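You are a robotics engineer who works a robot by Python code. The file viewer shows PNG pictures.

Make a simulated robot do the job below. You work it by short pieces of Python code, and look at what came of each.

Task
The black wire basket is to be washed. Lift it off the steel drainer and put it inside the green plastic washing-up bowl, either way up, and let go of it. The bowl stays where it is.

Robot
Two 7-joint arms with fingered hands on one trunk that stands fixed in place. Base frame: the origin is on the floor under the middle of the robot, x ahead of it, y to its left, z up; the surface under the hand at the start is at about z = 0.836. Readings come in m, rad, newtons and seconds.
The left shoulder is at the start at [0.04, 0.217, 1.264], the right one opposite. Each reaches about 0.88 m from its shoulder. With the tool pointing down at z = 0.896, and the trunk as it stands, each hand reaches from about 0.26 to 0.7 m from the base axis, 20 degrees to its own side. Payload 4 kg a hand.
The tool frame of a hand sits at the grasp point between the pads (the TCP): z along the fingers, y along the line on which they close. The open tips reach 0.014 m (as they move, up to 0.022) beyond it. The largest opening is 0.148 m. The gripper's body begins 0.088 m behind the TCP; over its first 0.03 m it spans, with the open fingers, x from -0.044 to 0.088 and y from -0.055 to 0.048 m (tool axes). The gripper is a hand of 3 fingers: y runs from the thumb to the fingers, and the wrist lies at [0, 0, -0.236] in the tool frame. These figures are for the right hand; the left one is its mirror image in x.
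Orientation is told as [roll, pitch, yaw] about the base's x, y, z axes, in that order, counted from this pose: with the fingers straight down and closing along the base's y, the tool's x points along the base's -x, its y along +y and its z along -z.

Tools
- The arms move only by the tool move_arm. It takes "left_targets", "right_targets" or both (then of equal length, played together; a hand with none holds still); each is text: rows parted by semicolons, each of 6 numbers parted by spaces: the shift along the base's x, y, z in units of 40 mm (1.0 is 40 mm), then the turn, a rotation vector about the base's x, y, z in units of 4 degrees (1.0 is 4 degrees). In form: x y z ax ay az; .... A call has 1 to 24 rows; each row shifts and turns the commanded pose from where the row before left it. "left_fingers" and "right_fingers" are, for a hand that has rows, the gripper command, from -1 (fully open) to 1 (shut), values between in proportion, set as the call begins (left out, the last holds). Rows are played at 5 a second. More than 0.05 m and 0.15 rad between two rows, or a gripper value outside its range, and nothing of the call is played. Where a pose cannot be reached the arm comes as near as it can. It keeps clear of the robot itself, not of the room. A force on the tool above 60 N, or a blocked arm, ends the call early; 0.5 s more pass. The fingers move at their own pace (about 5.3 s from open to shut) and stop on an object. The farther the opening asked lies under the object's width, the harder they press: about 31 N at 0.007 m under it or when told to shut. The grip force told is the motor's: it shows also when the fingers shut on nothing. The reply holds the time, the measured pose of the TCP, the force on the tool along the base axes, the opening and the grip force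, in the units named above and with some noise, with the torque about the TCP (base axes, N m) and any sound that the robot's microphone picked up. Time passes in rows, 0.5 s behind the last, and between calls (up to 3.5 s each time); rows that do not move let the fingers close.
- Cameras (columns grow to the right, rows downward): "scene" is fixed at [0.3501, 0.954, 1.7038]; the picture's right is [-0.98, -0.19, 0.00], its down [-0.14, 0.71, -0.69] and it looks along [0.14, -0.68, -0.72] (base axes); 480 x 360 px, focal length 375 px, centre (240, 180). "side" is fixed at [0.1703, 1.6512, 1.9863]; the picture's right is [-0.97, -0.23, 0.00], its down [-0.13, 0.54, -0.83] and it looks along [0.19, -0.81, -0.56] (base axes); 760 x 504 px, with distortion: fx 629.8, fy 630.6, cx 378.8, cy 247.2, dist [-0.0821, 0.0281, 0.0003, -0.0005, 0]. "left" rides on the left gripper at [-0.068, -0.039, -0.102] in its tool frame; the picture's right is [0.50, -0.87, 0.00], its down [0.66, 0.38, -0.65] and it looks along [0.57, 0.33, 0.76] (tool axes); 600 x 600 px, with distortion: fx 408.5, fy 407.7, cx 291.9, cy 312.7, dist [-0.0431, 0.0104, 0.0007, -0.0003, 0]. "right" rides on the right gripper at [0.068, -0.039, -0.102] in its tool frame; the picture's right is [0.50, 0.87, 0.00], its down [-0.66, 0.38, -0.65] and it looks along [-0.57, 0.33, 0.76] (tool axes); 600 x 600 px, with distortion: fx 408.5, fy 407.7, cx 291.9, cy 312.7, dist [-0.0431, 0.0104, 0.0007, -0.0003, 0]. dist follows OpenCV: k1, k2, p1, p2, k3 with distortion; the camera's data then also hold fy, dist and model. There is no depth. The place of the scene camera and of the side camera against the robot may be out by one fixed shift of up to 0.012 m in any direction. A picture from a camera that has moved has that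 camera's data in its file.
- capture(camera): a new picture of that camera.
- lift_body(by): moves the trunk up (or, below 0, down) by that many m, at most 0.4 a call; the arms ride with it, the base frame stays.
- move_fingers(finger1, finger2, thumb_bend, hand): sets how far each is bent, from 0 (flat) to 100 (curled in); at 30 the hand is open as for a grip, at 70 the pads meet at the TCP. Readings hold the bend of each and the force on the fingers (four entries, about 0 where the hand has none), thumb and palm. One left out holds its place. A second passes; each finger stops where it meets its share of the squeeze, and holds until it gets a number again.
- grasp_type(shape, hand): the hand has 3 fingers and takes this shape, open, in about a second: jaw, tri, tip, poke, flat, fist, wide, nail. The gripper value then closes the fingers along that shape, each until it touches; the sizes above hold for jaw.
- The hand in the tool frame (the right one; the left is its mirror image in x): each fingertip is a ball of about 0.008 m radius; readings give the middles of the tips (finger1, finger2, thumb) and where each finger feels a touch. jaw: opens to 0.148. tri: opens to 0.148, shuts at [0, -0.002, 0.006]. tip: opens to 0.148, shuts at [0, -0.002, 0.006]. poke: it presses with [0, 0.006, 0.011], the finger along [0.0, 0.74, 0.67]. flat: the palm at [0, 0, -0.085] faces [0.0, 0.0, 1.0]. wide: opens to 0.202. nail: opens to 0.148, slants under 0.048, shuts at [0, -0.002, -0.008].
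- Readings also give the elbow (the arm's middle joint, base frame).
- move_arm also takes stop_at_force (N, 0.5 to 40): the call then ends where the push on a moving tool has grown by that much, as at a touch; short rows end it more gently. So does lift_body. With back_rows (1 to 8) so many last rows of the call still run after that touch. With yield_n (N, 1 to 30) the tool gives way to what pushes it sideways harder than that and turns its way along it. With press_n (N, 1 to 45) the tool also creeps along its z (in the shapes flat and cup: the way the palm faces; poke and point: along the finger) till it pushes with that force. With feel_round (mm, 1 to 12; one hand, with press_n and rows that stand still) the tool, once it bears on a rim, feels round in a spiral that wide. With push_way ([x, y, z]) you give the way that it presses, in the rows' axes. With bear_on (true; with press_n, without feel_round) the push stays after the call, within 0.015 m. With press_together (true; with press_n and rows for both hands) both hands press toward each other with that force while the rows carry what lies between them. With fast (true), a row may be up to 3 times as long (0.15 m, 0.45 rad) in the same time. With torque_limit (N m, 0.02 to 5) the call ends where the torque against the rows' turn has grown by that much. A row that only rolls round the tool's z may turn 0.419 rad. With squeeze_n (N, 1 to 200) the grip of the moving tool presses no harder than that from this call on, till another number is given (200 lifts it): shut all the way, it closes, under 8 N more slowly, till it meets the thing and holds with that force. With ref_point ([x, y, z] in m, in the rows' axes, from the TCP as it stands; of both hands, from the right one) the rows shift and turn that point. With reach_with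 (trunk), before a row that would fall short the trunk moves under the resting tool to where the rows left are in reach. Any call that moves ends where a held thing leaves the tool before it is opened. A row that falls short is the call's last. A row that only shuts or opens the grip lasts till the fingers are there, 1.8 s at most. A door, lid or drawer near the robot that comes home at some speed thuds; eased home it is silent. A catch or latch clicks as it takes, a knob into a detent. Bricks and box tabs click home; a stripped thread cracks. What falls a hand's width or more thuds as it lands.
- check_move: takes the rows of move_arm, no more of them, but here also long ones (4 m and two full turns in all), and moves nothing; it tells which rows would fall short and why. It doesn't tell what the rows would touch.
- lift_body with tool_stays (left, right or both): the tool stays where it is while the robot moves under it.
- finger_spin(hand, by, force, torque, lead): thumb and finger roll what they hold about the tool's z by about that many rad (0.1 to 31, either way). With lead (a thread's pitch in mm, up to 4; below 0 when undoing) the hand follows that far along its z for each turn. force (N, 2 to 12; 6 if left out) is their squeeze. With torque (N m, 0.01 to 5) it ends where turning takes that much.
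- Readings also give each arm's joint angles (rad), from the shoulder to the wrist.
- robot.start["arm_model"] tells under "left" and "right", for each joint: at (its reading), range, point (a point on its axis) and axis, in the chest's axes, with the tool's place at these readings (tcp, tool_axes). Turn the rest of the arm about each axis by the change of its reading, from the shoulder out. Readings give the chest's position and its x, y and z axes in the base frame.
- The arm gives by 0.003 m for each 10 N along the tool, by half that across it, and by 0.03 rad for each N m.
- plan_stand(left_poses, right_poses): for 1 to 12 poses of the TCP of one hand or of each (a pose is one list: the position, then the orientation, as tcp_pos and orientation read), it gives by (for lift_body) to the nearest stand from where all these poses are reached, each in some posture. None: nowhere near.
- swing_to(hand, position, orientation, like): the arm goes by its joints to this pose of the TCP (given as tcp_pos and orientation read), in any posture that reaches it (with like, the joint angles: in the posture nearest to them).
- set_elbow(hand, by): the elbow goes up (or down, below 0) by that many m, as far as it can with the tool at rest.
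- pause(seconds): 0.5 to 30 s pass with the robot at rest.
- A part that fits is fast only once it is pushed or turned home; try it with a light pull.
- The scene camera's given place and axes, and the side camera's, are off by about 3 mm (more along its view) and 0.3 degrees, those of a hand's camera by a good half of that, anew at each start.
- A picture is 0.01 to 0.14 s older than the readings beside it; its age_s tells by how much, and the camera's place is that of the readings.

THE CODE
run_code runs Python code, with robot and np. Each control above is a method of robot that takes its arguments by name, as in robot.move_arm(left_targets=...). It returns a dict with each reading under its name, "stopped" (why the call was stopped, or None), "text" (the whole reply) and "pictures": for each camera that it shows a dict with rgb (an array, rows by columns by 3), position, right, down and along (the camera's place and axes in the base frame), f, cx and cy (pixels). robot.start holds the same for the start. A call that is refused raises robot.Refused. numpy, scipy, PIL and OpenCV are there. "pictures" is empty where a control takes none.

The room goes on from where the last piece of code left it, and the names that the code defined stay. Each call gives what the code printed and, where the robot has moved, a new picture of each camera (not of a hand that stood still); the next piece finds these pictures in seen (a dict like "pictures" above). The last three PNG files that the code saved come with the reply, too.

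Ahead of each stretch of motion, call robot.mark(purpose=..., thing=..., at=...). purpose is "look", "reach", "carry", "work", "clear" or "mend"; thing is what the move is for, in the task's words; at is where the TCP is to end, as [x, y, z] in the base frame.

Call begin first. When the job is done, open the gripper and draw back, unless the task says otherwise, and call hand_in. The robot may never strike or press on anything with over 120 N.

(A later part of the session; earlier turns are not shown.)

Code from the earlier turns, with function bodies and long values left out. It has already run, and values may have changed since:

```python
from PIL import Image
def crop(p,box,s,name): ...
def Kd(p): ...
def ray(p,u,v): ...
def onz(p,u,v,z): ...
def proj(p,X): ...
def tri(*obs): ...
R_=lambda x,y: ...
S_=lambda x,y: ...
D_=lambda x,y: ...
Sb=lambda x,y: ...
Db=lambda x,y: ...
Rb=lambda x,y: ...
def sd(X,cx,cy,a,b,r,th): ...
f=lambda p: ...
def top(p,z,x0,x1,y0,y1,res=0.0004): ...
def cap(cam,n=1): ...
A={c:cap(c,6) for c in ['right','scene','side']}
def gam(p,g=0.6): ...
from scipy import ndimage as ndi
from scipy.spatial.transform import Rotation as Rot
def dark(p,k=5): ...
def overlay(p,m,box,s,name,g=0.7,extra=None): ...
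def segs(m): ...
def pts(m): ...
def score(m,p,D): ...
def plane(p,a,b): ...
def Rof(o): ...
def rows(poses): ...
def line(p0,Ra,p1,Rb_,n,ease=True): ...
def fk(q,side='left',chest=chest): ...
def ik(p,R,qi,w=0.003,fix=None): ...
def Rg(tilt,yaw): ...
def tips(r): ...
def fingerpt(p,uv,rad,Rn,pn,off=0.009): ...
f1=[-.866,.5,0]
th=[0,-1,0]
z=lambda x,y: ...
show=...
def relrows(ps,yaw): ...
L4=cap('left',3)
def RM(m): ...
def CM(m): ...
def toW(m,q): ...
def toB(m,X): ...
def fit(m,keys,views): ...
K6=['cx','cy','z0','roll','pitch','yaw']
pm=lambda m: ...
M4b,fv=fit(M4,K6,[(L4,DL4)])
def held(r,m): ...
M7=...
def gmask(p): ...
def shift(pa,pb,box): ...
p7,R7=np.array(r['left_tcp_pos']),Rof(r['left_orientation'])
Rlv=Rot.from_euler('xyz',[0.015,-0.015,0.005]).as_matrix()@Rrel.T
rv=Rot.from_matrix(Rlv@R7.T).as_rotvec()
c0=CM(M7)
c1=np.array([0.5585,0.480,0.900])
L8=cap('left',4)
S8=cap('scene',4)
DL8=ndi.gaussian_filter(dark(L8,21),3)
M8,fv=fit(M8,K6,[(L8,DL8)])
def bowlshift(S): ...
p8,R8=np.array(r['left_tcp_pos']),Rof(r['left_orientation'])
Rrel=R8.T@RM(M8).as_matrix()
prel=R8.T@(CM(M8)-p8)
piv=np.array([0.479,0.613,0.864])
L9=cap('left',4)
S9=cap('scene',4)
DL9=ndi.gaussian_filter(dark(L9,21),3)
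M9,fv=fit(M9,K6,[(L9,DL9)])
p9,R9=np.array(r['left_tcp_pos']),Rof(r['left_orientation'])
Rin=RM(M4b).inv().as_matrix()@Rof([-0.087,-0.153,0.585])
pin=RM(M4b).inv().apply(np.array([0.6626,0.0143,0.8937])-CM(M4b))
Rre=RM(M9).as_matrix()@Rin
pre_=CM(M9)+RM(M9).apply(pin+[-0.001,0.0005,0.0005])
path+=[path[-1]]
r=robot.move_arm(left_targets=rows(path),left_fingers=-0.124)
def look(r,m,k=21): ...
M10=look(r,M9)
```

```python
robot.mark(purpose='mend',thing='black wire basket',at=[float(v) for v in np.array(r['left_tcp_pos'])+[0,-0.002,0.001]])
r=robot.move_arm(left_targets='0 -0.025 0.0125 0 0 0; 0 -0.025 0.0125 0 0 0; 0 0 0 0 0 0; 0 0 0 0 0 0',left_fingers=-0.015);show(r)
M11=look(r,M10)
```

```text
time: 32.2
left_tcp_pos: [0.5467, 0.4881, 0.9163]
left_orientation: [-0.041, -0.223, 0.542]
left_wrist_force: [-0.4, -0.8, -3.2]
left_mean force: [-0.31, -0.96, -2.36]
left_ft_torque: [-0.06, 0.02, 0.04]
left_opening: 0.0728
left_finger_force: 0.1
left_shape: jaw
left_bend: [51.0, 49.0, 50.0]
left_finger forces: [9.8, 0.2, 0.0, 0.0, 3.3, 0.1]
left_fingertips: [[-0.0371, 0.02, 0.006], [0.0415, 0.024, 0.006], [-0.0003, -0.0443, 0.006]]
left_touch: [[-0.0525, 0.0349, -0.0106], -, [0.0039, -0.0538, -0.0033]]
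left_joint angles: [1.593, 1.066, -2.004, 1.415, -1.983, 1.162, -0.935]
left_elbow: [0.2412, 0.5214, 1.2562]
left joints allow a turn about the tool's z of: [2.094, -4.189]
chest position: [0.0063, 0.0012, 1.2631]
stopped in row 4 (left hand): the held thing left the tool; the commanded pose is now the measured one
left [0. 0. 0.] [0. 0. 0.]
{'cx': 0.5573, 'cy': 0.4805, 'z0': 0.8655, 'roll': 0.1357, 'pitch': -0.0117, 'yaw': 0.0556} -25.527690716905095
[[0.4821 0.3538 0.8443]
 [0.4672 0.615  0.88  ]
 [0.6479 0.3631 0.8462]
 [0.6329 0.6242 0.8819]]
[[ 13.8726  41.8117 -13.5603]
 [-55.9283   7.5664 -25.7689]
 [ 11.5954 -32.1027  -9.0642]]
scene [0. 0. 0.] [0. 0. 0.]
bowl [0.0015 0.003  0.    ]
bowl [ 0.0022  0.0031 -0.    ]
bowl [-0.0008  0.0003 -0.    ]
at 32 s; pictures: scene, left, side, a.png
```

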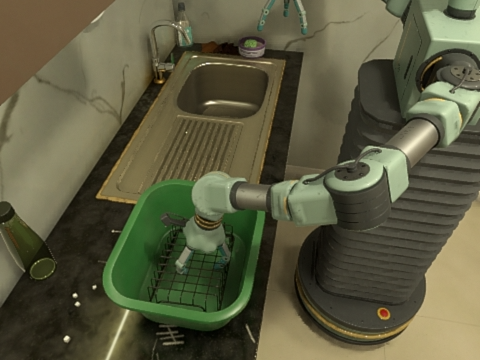

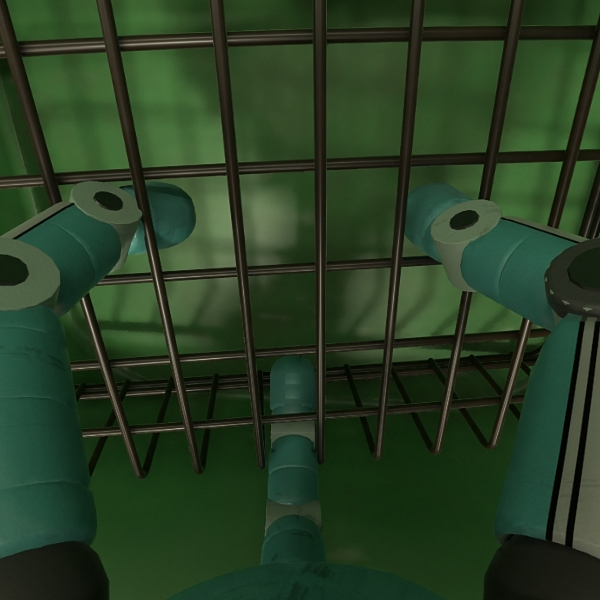

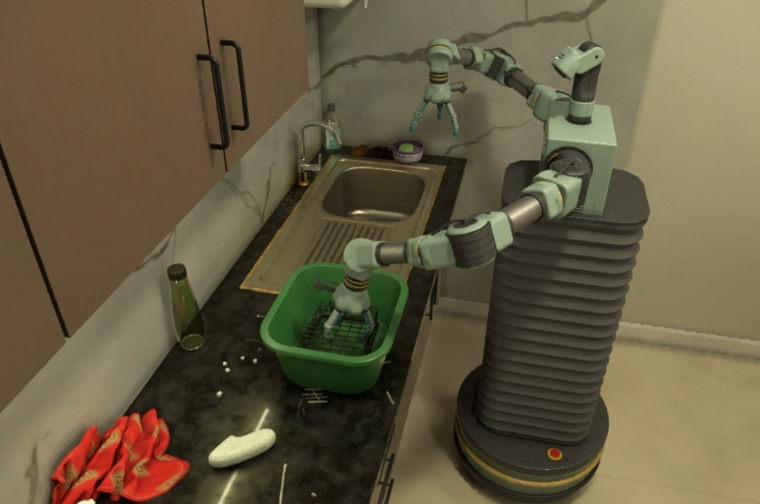

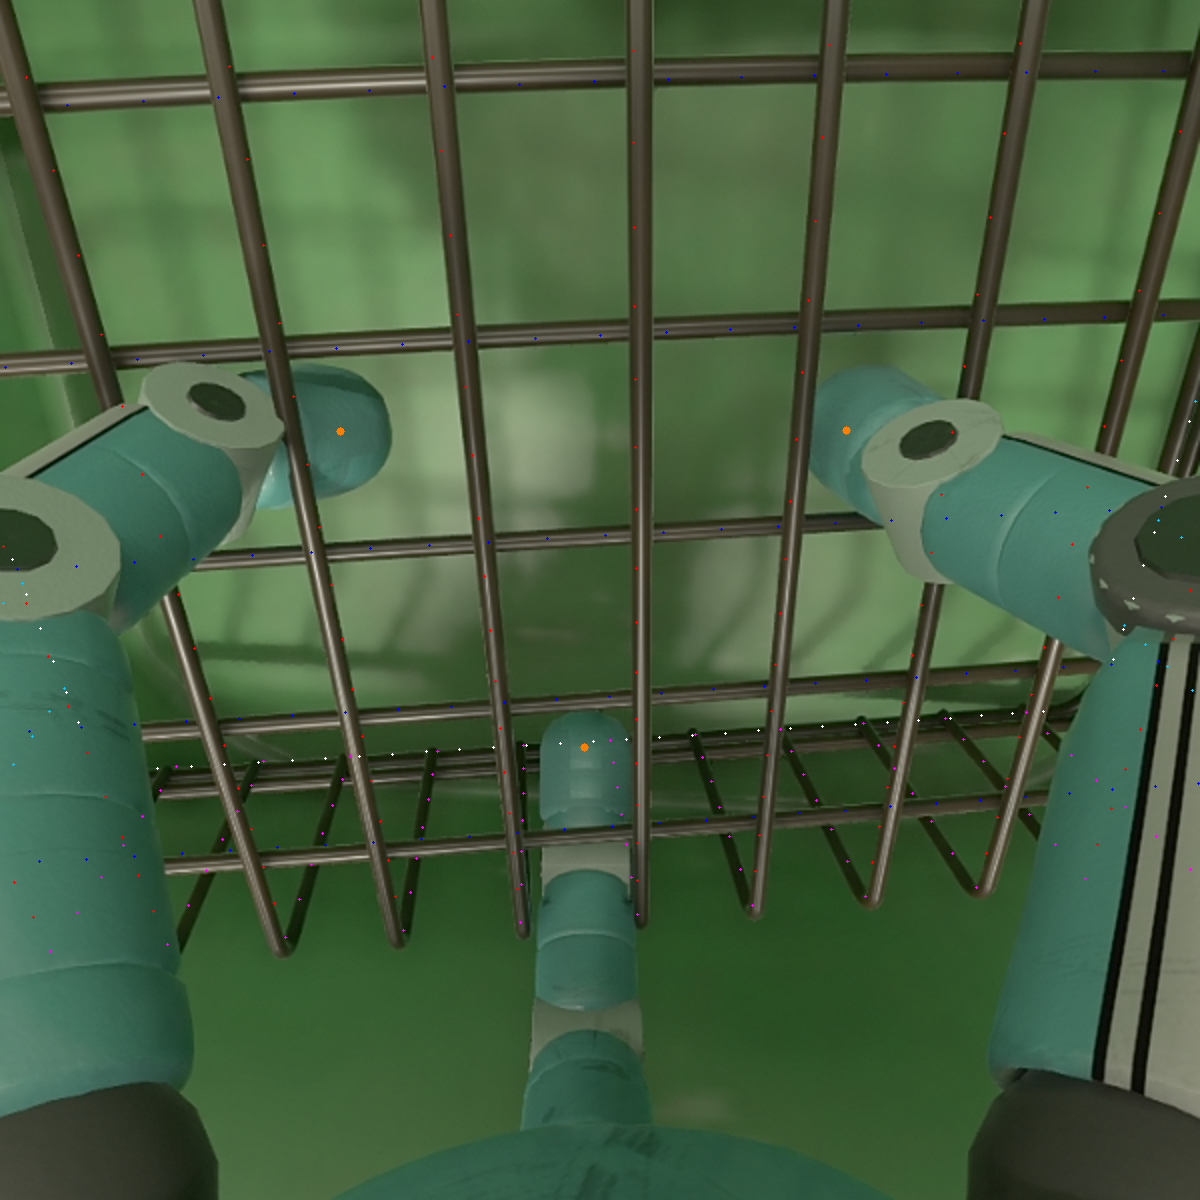

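```python
L11=cap('left',4)
p11,R11=np.array(r['left_tcp_pos']),Rof(r['left_orientation'])
def jointW(L,uv,rad,R,p,off=0.009):
    o,d=ray(L,*uv);o=R.T@(o-p);d=R.T@d
    rad=np.array(rad,float);n=np.cross(rad,[0,0,1.]);n*=np.sign(n@o)
    X=o+d*(off-n@o)/(n@d)-off*n;return R@X+p
print('f1 DIP',fingerpt(L11,(108,200.5),f1,R11,p11),toB(M11,jointW(L11,(108,200.5),f1,R11,p11)))
print('f1 PIP',fingerpt(L11,(5,270),f1,R11,p11,0.01),toB(M11,jointW(L11,(5,270),f1,R11,p11,0.01)))
print('th DIP',fingerpt(L11,(464,220),th,R11,p11),toB(M11,jointW(L11,(464,220),th,R11,p11)))
print(r['left_touch'])
print('touch',toB(M11,np.array([[-0.0525, 0.0349, -0.0106],[0.0039, -0.0538, -0.0033]])@R11.T+p11))
print('tcp',toB(M11,p11),'rel rot vs insertion',Rot.from_matrix(RM(M11).inv().as_matrix()@R11@Rin.T).as_rotvec())
R4_,p4_=Rof([-0.085,-0.157,0.585]),np.array([0.6626,0.0143,0.8937])
print('at insertion f1 DIP',toB(M4b,jointW(L4,(90.5,194),f1,R4_,p4_)),'th',toB(M4b,jointW(L4,(478,215),th,R4_,p4_)),'touch',toB(M4b,np.array([[-0.0499, 0.0323, -0.0015],[0.0041, -0.0564, -0.0032]])@R4_.T+p4_))
crop(gam(L11),(20,140,220,320),5,'a.png');crop(gam(L11),(380,140,580,320),5,'b.png')
crop(gam(cap('scene',4),0.7),(130,205,260,325),9,'c.png')
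```

```text
left [0. 0. 0.] [0. 0. 0.]
f1 DIP [ 55.9 -12.5] [[16.2331 55.4014  4.9649]]
f1 PIP [ 61.8 -46.9] [[12.316  62.694  38.8408]]
th DIP [ 51.1 -17.7] [[  9.6673 -36.6643  15.0601]]
[[-0.0525, 0.0349, -0.0106], None, [0.0039, -0.0538, -0.0033]]
touch [[ 16.9713  63.3301   2.6288]
 [ 10.4397 -41.8183   0.8681]]
tcp [[-10.2363   6.8963 -10.0833]] rel rot vs insertion [-0.0619 -0.03   -0.0373]
at insertion f1 DIP [[16.639  61.2909 12.8868]] th [[ 13.18   -36.9927  16.5108]] touch [[ 16.0231  62.5042   0.3423]
 [ 13.7585 -41.3272   1.0475]]
scene [0. 0. 0.] [0. 0. 0.]
at 32 s; pictures: a.png, b.png, c.png
```

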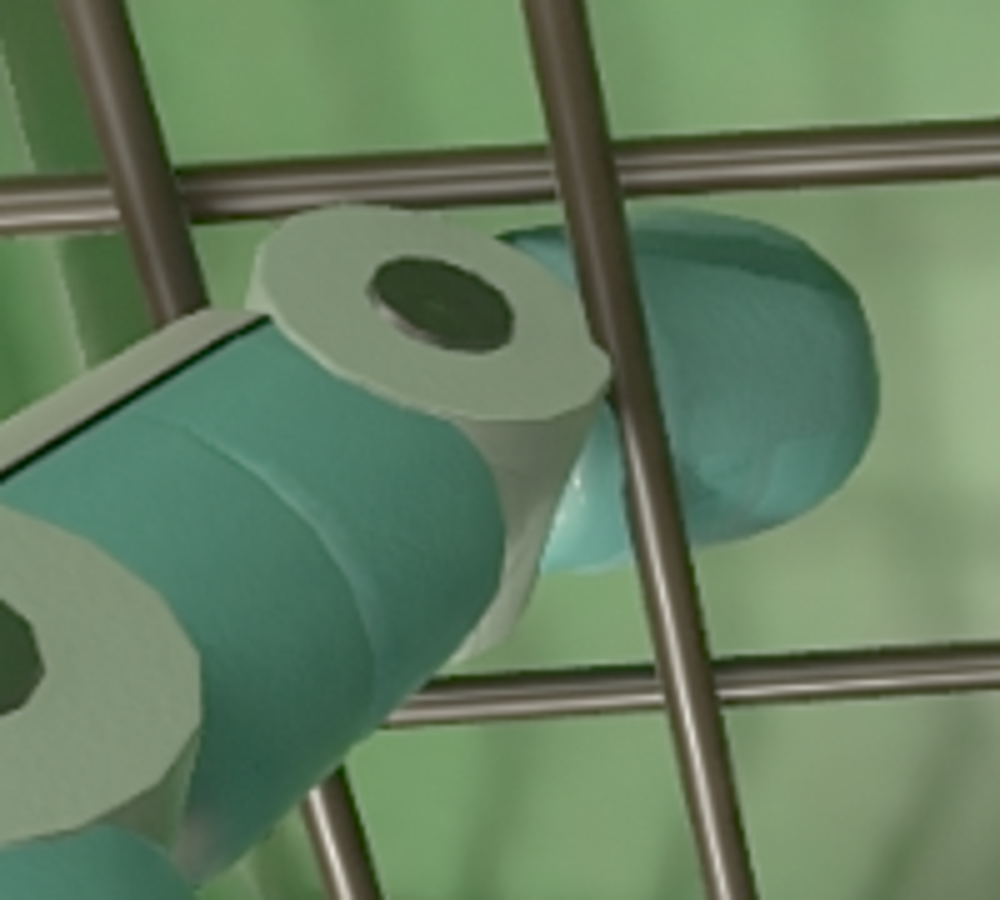

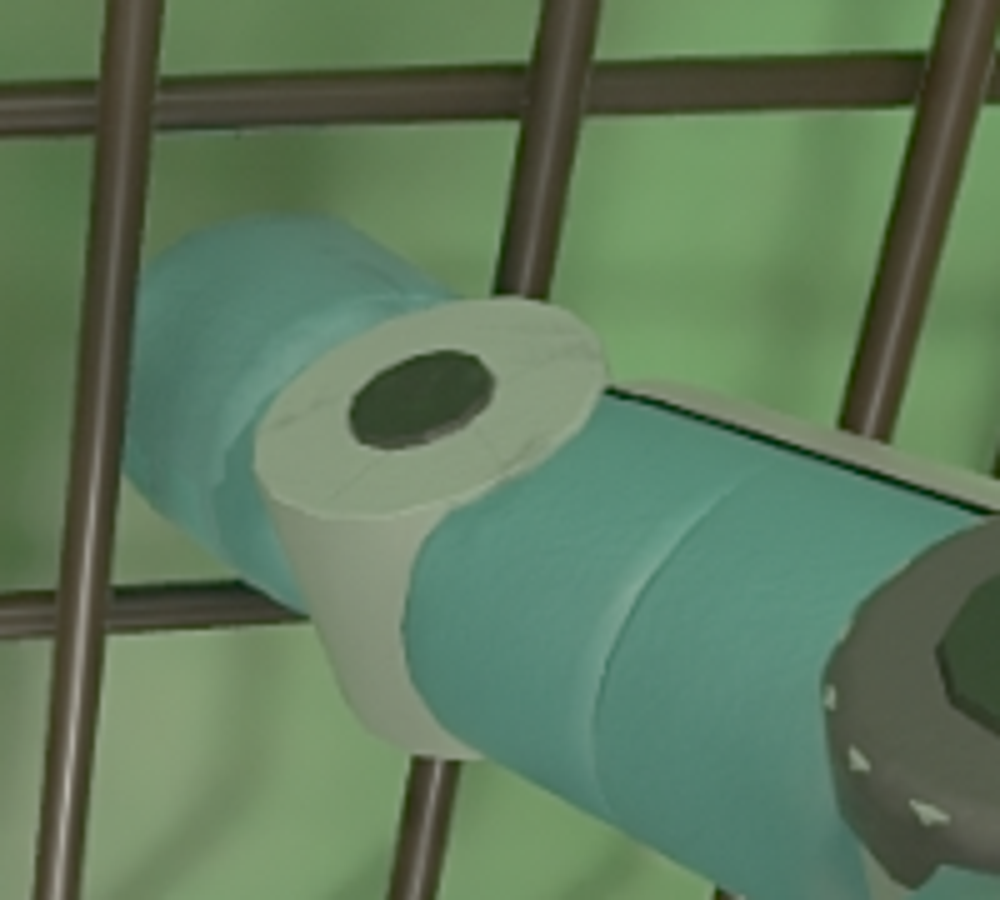

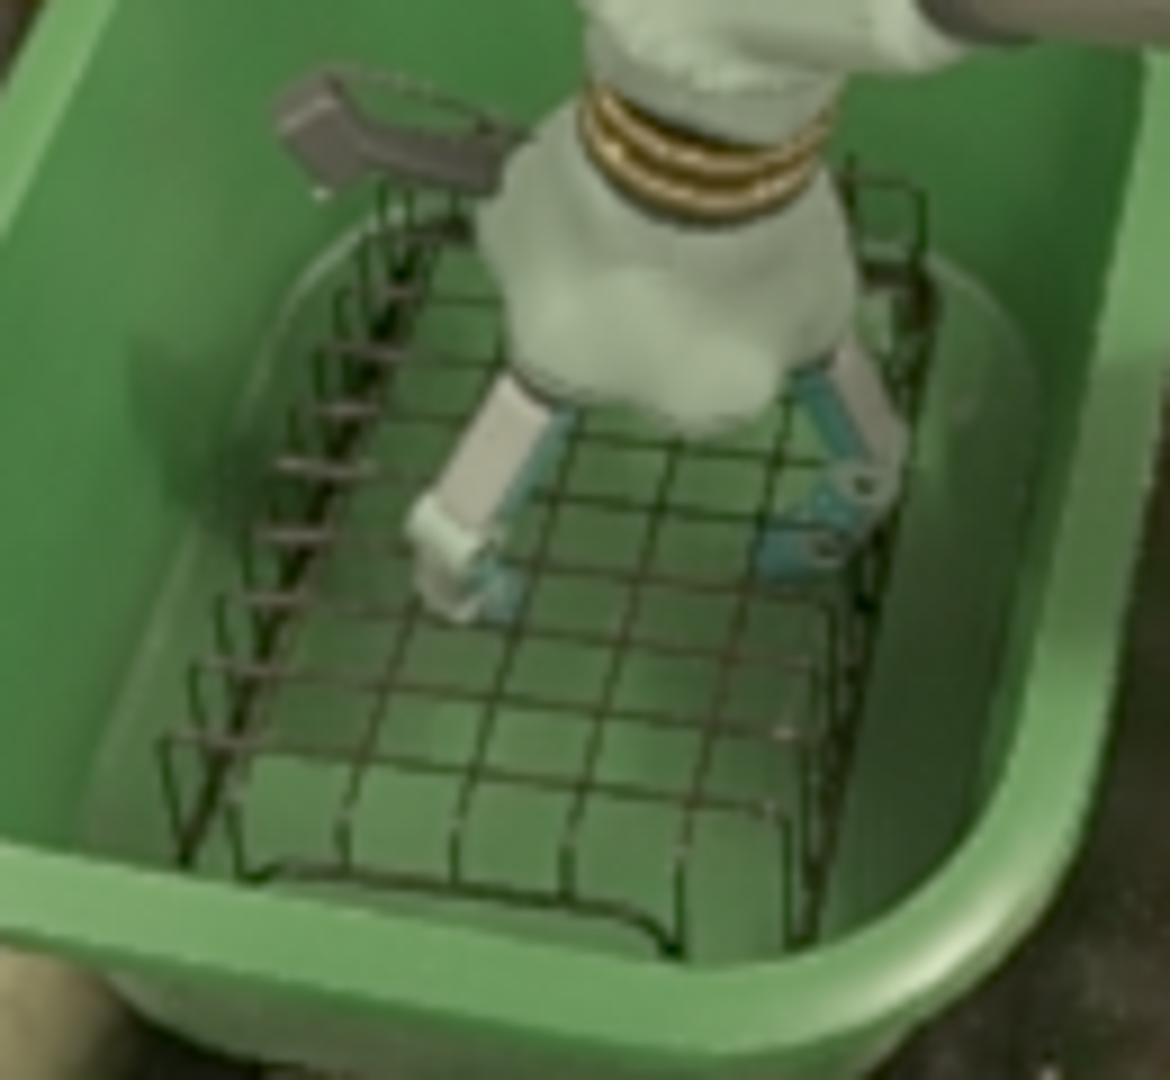

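```python
piv=toW(M11,[0.015,0.054,M11['h']])[0]
path=[]
for a in [0,0.2,0.5,0.8,1,1,1]:
    Q=Rot.from_rotvec(a*np.array([0.08,0.0,0])).as_matrix();path.append((piv+Q@(p11-piv),Q@R11))
robot.mark(purpose='mend',thing='black wire basket',at=[float(v) for v in path[-1][0]])
r=robot.move_arm(left_targets=rows(path));show(r)
M12=look(r,M11)
```

```text
time: 34.2
left_tcp_pos: [0.5489, 0.4888, 0.915]
left_orientation: [0.029, -0.27, 0.516]
left_wrist_force: [-1.3, -2.0, 3.0]
left_mean force: [-1.4, -1.06, 3.34]
left_ft_torque: [0.06, -0.11, -0.13]
left_opening: 0.076
left_finger_force: 0.0
left_shape: jaw
left_bend: [48.0, 50.0, 50.0]
left_finger forces: [5.7, 0.3, 0.0, 0.0, 4.7, 0.1]
left_fingertips: [[-0.0411, 0.0236, 0.0065], [0.0394, 0.0223, 0.0064], [0.0006, -0.045, 0.0059]]
left_touch: [[-0.0523, 0.034, -0.0037], [0.0482, 0.0384, -0.025], [0.0042, -0.0564, -0.0069]]
left_joint angles: [1.607, 1.047, -2.039, 1.452, -2.094, 1.182, -0.855]
left_elbow: [0.2466, 0.5176, 1.2598]
left joints allow a turn about the tool's z of: [2.269, -4.014]
chest position: [0.0044, -0.0001, 1.2641]
left [0. 0. 0.] [0. 0. 0.]
{'cx': 0.5588, 'cy': 0.4783, 'z0': 0.8635, 'roll': 0.1384, 'pitch': -0.0062, 'yaw': 0.0461} -26.497467006465193
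[[0.482  0.3526 0.8424]
 [0.4697 0.6138 0.8788]
 [0.6478 0.3602 0.8434]
 [0.6355 0.6214 0.8799]]
[[ 16.5272  49.8375 -10.2451]
 [-52.2026  10.9883 -26.0216]
 [ 12.0068 -30.3052 -11.6344]]
scene [0. 0. 0.] [0. 0. 0.]
bowl [0.0015 0.0031 0.    ]
bowl [0.0022 0.0031 0.    ]
bowl [-0.0008  0.0003  0.    ]
at 34 s; pictures: scene, left, side, a.png
```

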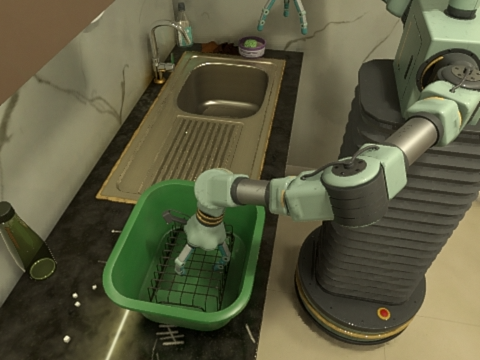

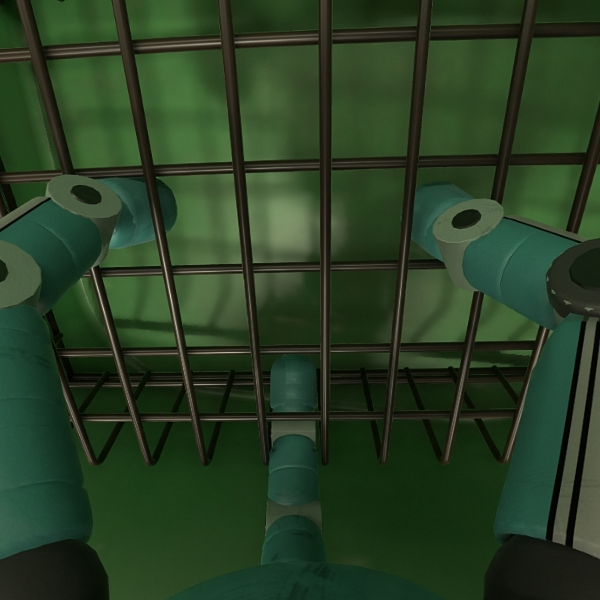

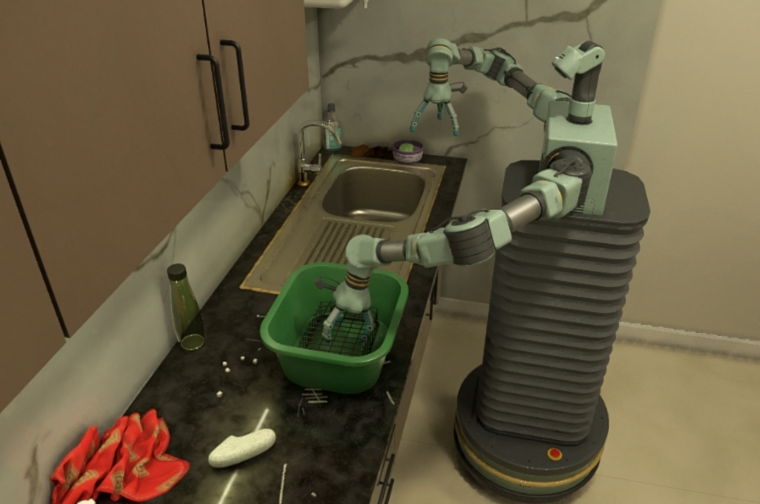

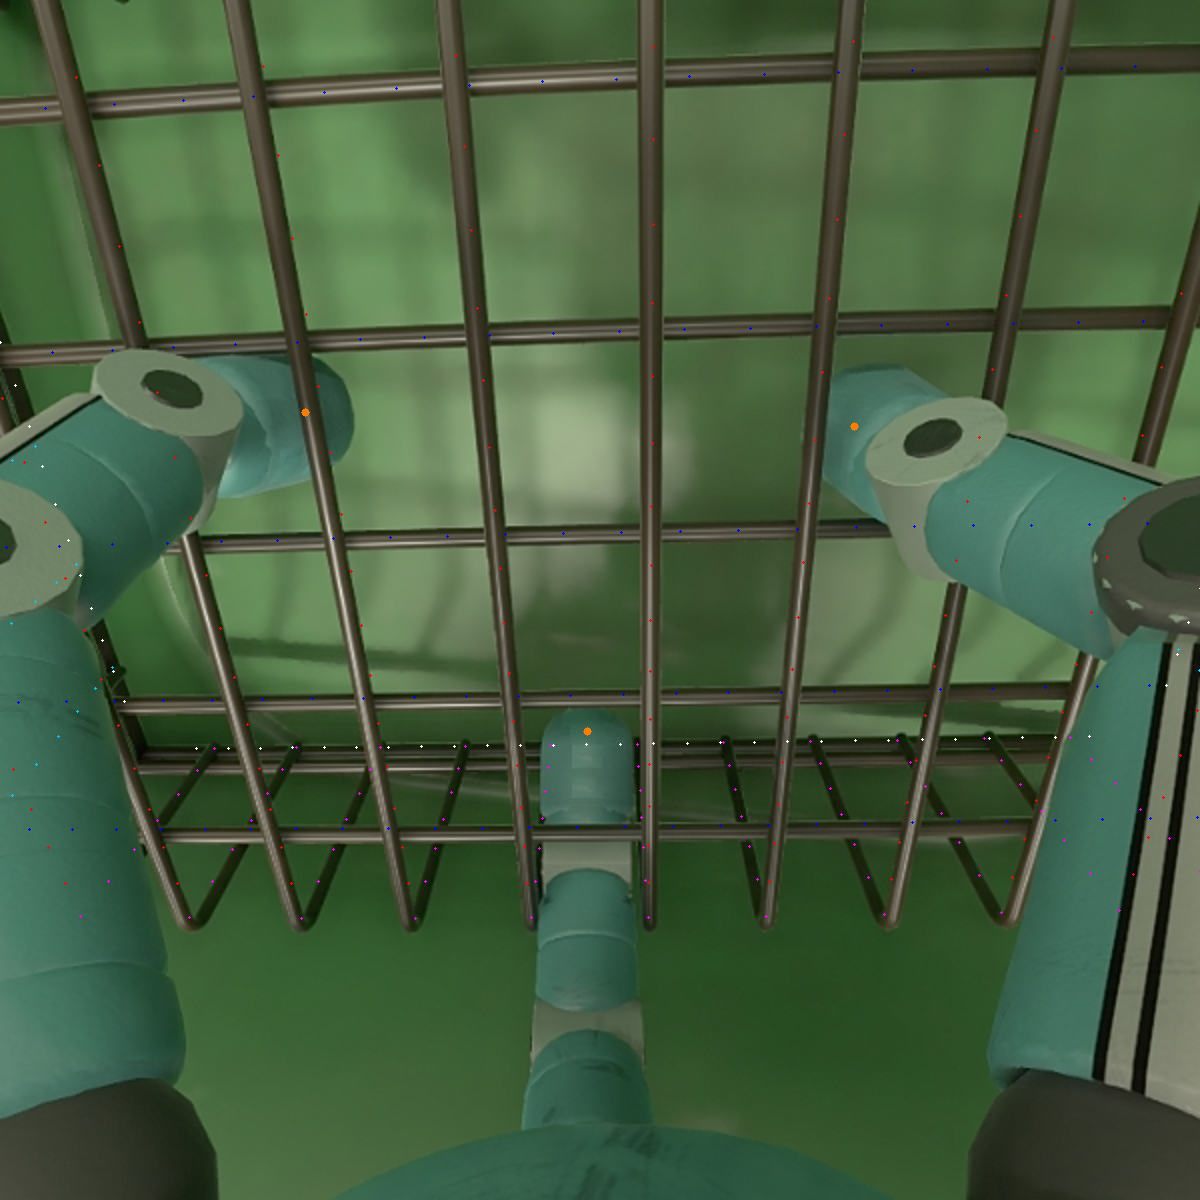

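```python
p12,R12=np.array(r['left_tcp_pos']),Rof(r['left_orientation'])
d=RM(M12).apply([-0.001,0.0007,0.006]);Q=RM(M12).apply([0,0,0.012])
path=[(p12+a*d,Rot.from_rotvec(a*Q).as_matrix()@R12) for a in [0,0.5,1,1,1]]
robot.mark(purpose='clear',thing='black wire basket',at=[float(v) for v in path[-1][0]])
r=robot.move_arm(left_targets=rows(path));show(r)
M13=look(r,M12)
```

```text
time: 35.6
left_tcp_pos: [0.5487, 0.4901, 0.9179]
left_orientation: [0.029, -0.266, 0.537]
left_wrist_force: [1.7, 1.4, 0.5]
left_mean force: [1.22, 1.11, 0.71]
left_ft_torque: [-0.01, -0.03, 0.02]
left_opening: 0.0766
left_finger_force: 0.0
left_shape: jaw
left_bend: [49.0, 50.0, 49.0]
left_finger forces: [1.8, 0.0, 0.0, 0.1, 2.5, 0.0]
left_fingertips: [[-0.039, 0.0247, 0.0046], [0.0389, 0.0226, 0.0059], [-0.0006, -0.0467, 0.0059]]
left_touch: [[-0.047, 0.0318, -0.0023], -, [0.0043, -0.0556, -0.0056]]
left_joint angles: [1.618, 1.049, -2.04, 1.466, -2.101, 1.203, -0.836]
left_elbow: [0.2478, 0.5194, 1.2625]
left joints allow a turn about the tool's z of: [2.269, -4.014]
chest position: [0.0059, 0.0015, 1.2629]
left [0. 0. 0.] [0. 0. 0.]
{'cx': 0.5582, 'cy': 0.4781, 'z0': 0.8626, 'roll': 0.1306, 'pitch': -0.0079, 'yaw': 0.0484} -26.350657964365993
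[[0.4818 0.3516 0.8423]
 [0.4689 0.6131 0.8767]
 [0.6476 0.3597 0.8436]
 [0.6347 0.6211 0.878 ]]
[[ 13.5937  52.2411  -5.1143]
 [-51.6585  12.853  -21.4005]
 [ 15.0384 -28.7782  -7.9426]]
scene [0. 0. 0.] [0. 0. 0.]
bowl [0.0015 0.0031 0.    ]
bowl [0.0023 0.0031 0.    ]
bowl [-0.0008  0.0003  0.    ]
at 36 s; pictures: scene, side, a.png
```

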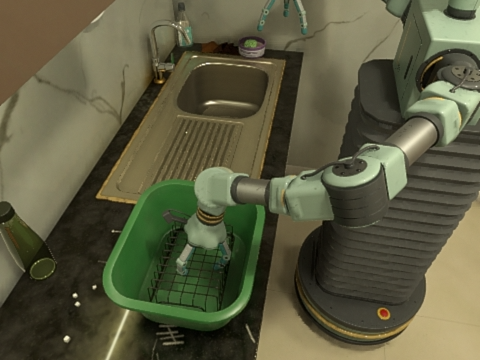

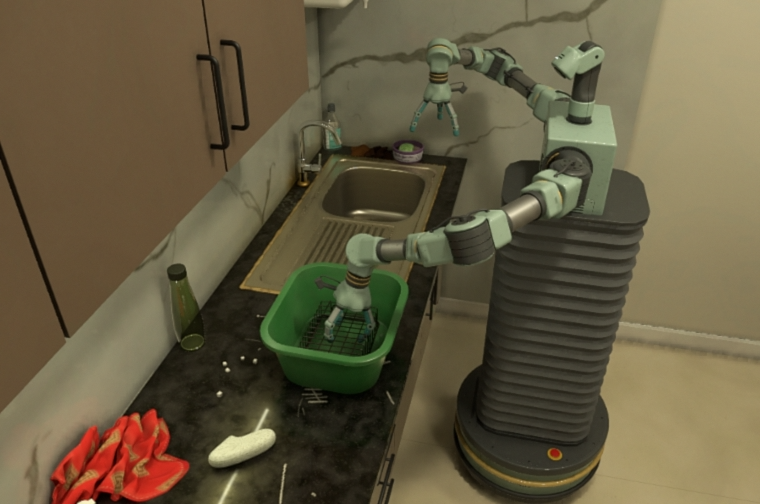

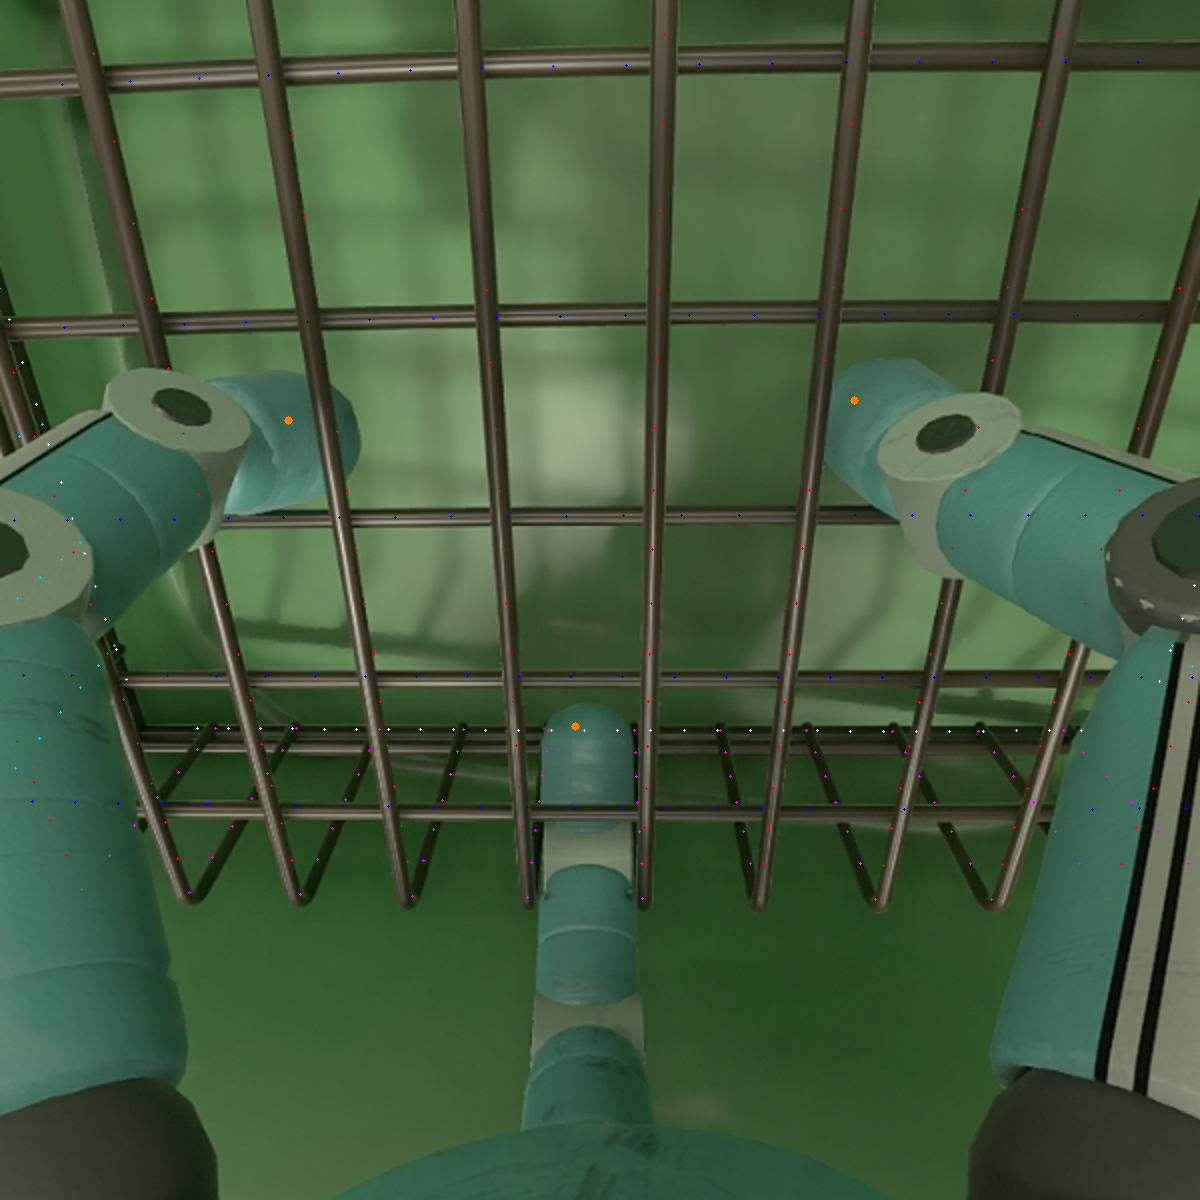

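```python
p13,R13=np.array(r['left_tcp_pos']),Rof(r['left_orientation'])
path=[(p13+RM(M13).apply(np.array(q)/1000.),R13) for q in [(0,0,0),(-1.5,0,6),(-5,0,12),(-9,0,18),(-12.5,0,26),(-15,0,36),(-16,0,42)]]
robot.mark(purpose='clear',thing='black wire basket',at=[float(v) for v in path[-1][0]])
r=robot.move_arm(left_targets=rows(path),left_fingers=-0.11);show(r)
M14=look(r,M13,17)
```

```text
time: 38.0
left_tcp_pos: [0.5301, 0.4826, 0.9588]
left_orientation: [0.029, -0.266, 0.536]
left_wrist_force: [-0.1, 0.0, -0.4]
left_ft_torque: [0.02, 0.02, -0.02]
left_opening: 0.0815
left_finger_force: 0.2
left_shape: jaw
left_bend: [48.0, 48.0, 48.0]
left_finger forces: [0.0, 0.1, 0.0, 0.0, 0.0, 0.0]
left_fingertips: [[-0.0424, 0.0239, 0.0063], [0.0414, 0.0237, 0.0058], [0.0001, -0.0492, 0.0067]]
left_joint angles: [1.726, 1.108, -2.049, 1.588, -2.142, 1.319, -0.845]
left_elbow: [0.2269, 0.5348, 1.2818]
left joints allow a turn about the tool's z of: [2.269, -4.014]
chest position: [0.0057, 0.0012, 1.2629]
left [0. 0. 0.] [0. 0. 0.]
{'cx': 0.5589, 'cy': 0.4814, 'z0': 0.8617, 'roll': 0.0228, 'pitch': -0.1783, 'yaw': -0.0094} -32.13697588599075
[[0.4877 0.3515 0.842 ]
 [0.4891 0.6154 0.8479]
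 [0.6511 0.35   0.8715]
 [0.6525 0.6139 0.8774]]
[[  2.5852  44.5097  42.0916]
 [-69.264    2.1229  34.1051]
 [  3.5278 -39.1743  30.0037]]
scene [0. 0. 0.] [0. 0. 0.]
bowl [0.0019 0.0014 0.    ]
bowl [ 0.0017 -0.0021  0.    ]
bowl [0.001  0.0002 0.    ]
at 38 s; pictures: scene, left, side, a.png
```

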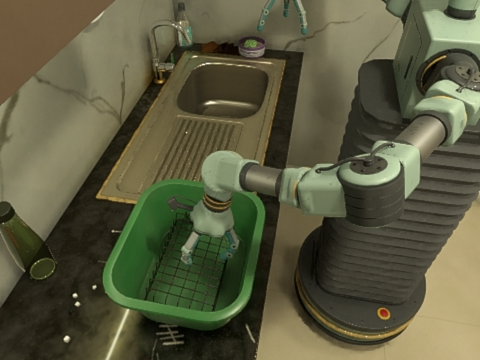

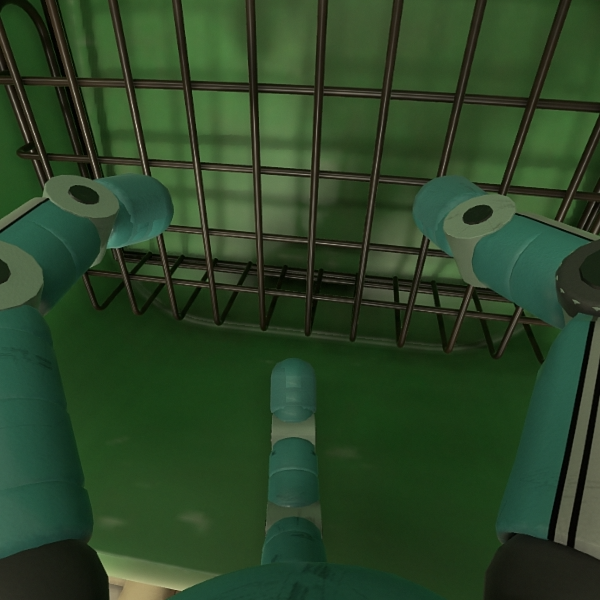

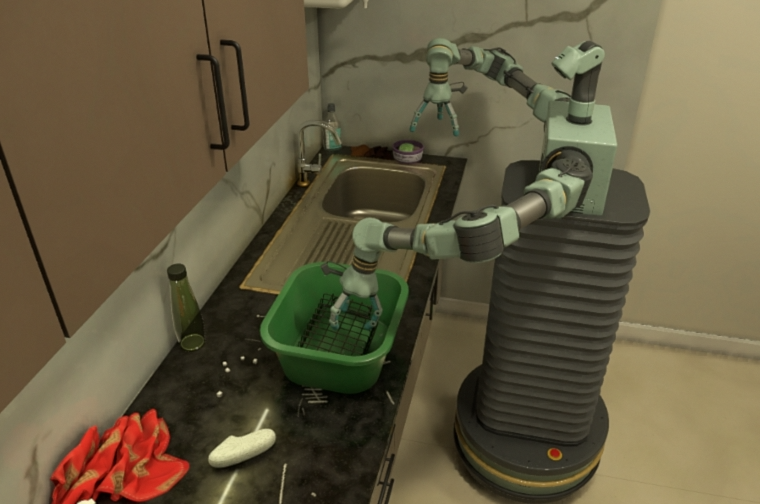

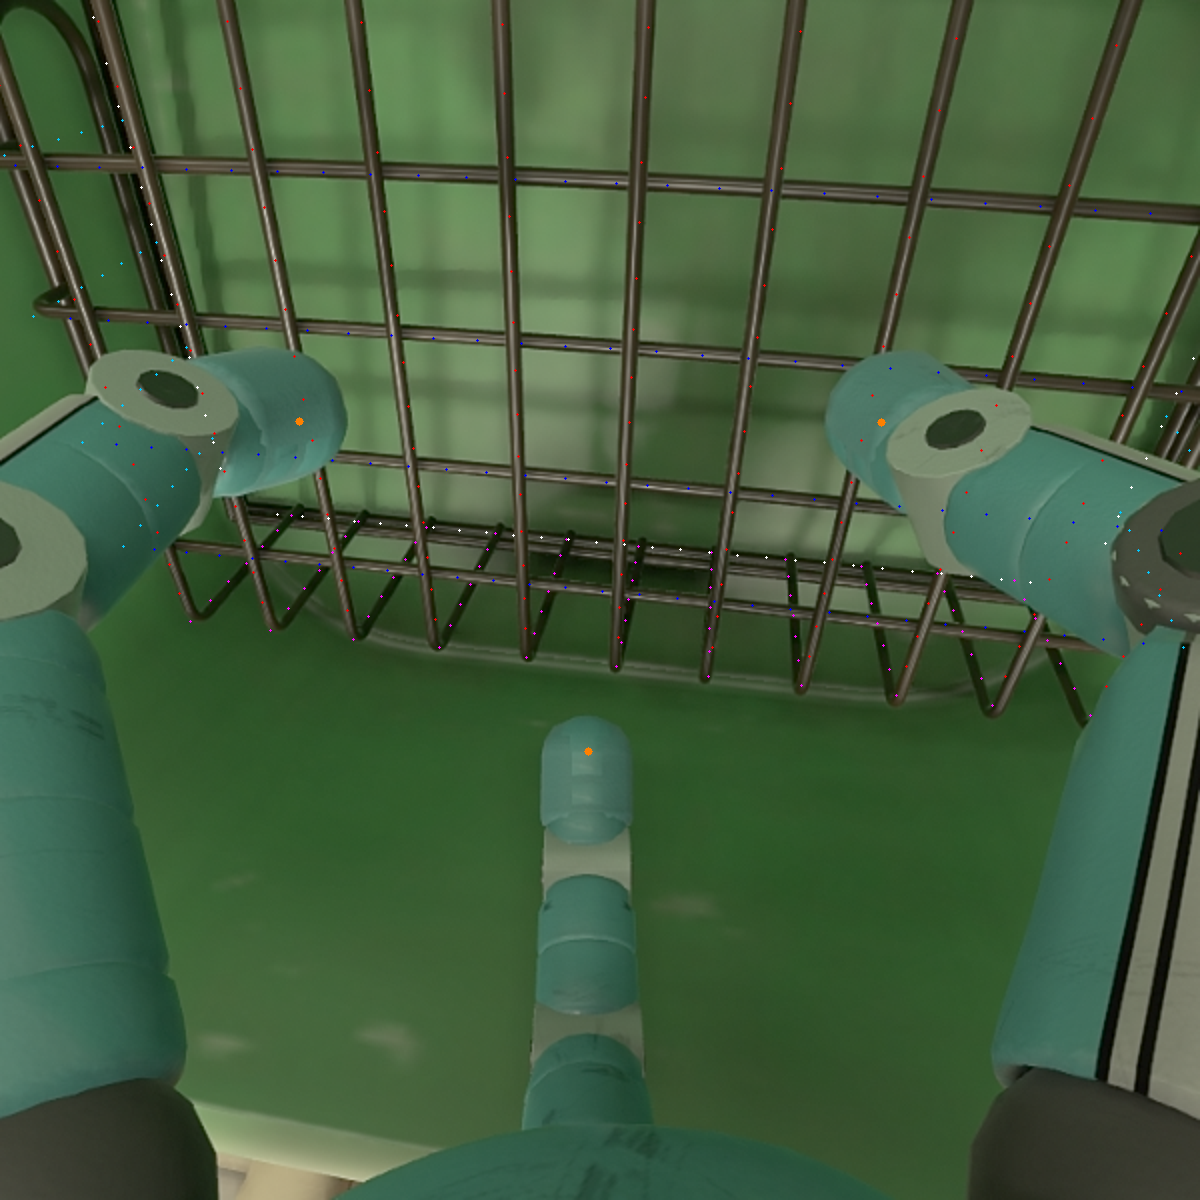

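```python
p14,R14=np.array(r['left_tcp_pos']),Rof(r['left_orientation'])
end=np.array([0.50,0.47,1.15])
path=line(p14,R14,end,R14,9)
robot.mark(purpose='clear',thing='black wire basket',at=[float(v) for v in end])
r=robot.move_arm(left_targets=rows(path),left_fingers=-1);show(r)
Sf=cap('scene',4);Df=cap('side',4);Lf=cap('left',4);bowlshift(Sf)
Mf,fv=fit(M14,K6,[(Lf,ndi.gaussian_filter(dark(Lf,9),2))]);print(pm(Mf))
print('top corners',toW(Mf,[[sx*0.076,sy*0.122,0.06] for sx in(-1,1) for sy in(-1,1)]))
crop(gam(Sf,0.7),(90,150,280,345),5,'a.png')
Image.fromarray(np.clip(np.abs(Df['rgb']-A['side']['rgb'])*4,0,255).astype(np.uint8)).save('b.png')
```

```text
time: 40.3
left_tcp_pos: [0.5009, 0.4699, 1.1513]
left_orientation: [0.029, -0.267, 0.535]
left_wrist_force: [0.5, -1.1, 0.8]
left_ft_torque: [0.0, 0.03, 0.01]
left_opening: 0.1468
left_finger_force: 0.0
left_shape: jaw
left_bend: [30.0, 30.0, 30.0]
left_finger forces: [0.1, 0.0, 0.1, 0.0, 0.0, 0.0]
left_fingertips: [[-0.071, 0.0414, 0.0057], [0.0706, 0.0404, 0.0056], [0.0, -0.0822, 0.0059]]
left_joint angles: [2.217, 1.147, -2.077, 1.703, -2.135, 1.833, -1.11]
left_elbow: [0.1879, 0.5378, 1.3563]
left joints allow a turn about the tool's z of: [1.92, -4.538]
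chest position: [0.0048, 0.0002, 1.2626]
scene [0. 0. 0.] [0. 0. 0.]
side [0. 0. 0.] [0. 0. 0.]
left [0. 0. 0.] [0. 0. 0.]
bowl [0.002  0.0014 0.    ]
bowl [0.0026 0.0021 0.    ]
bowl [0.001  0.0002 0.    ]
{'cx': 0.5562, 'cy': 0.4814, 'z0': 0.8589, 'roll': -0.0015, 'pitch': -0.1891, 'yaw': -0.0048}
top corners [[0.4809 0.3598 0.9048]
 [0.4821 0.6038 0.9044]
 [0.6302 0.3591 0.9333]
 [0.6314 0.6031 0.933 ]]
at 40 s; pictures: scene, left, side, a.png, b.png
```

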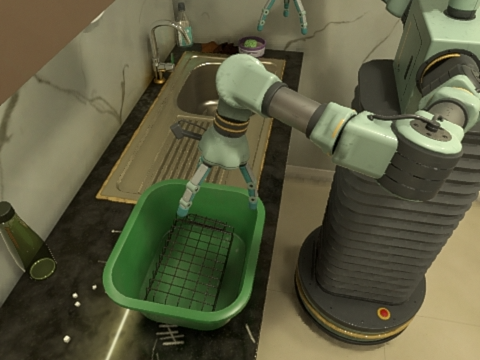

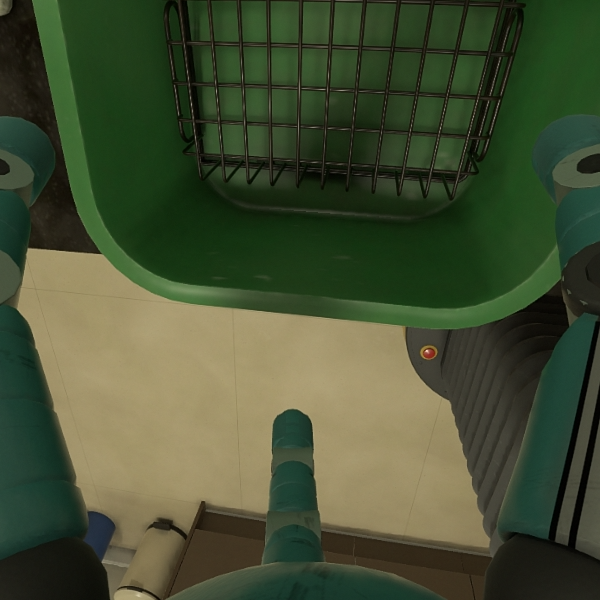

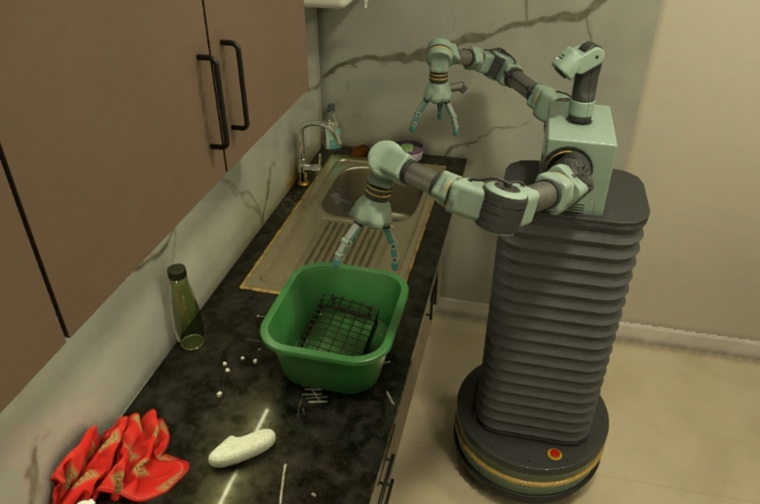

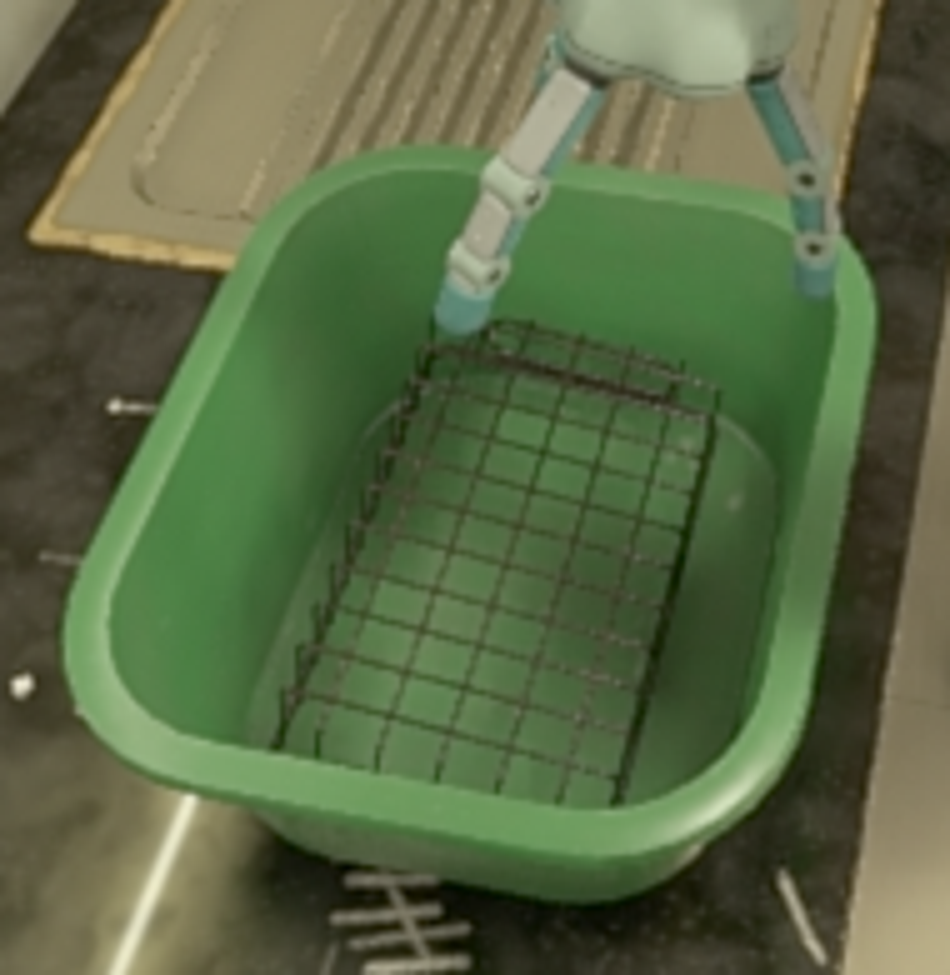

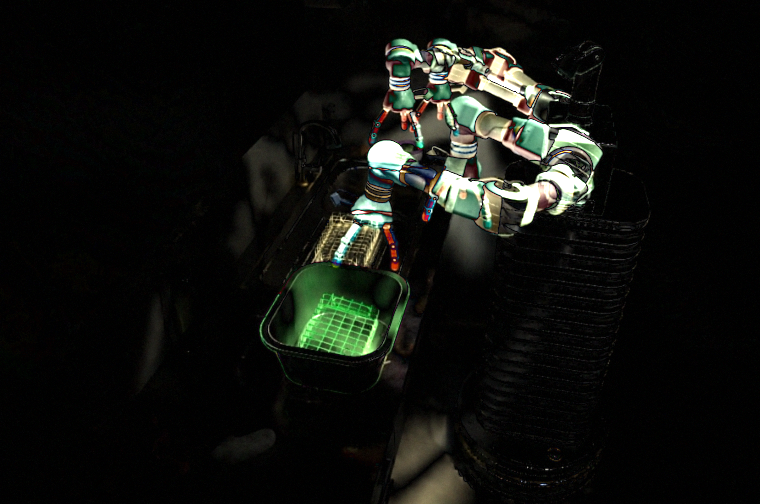

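Request:
hand_in()

```text
Handed in.
```

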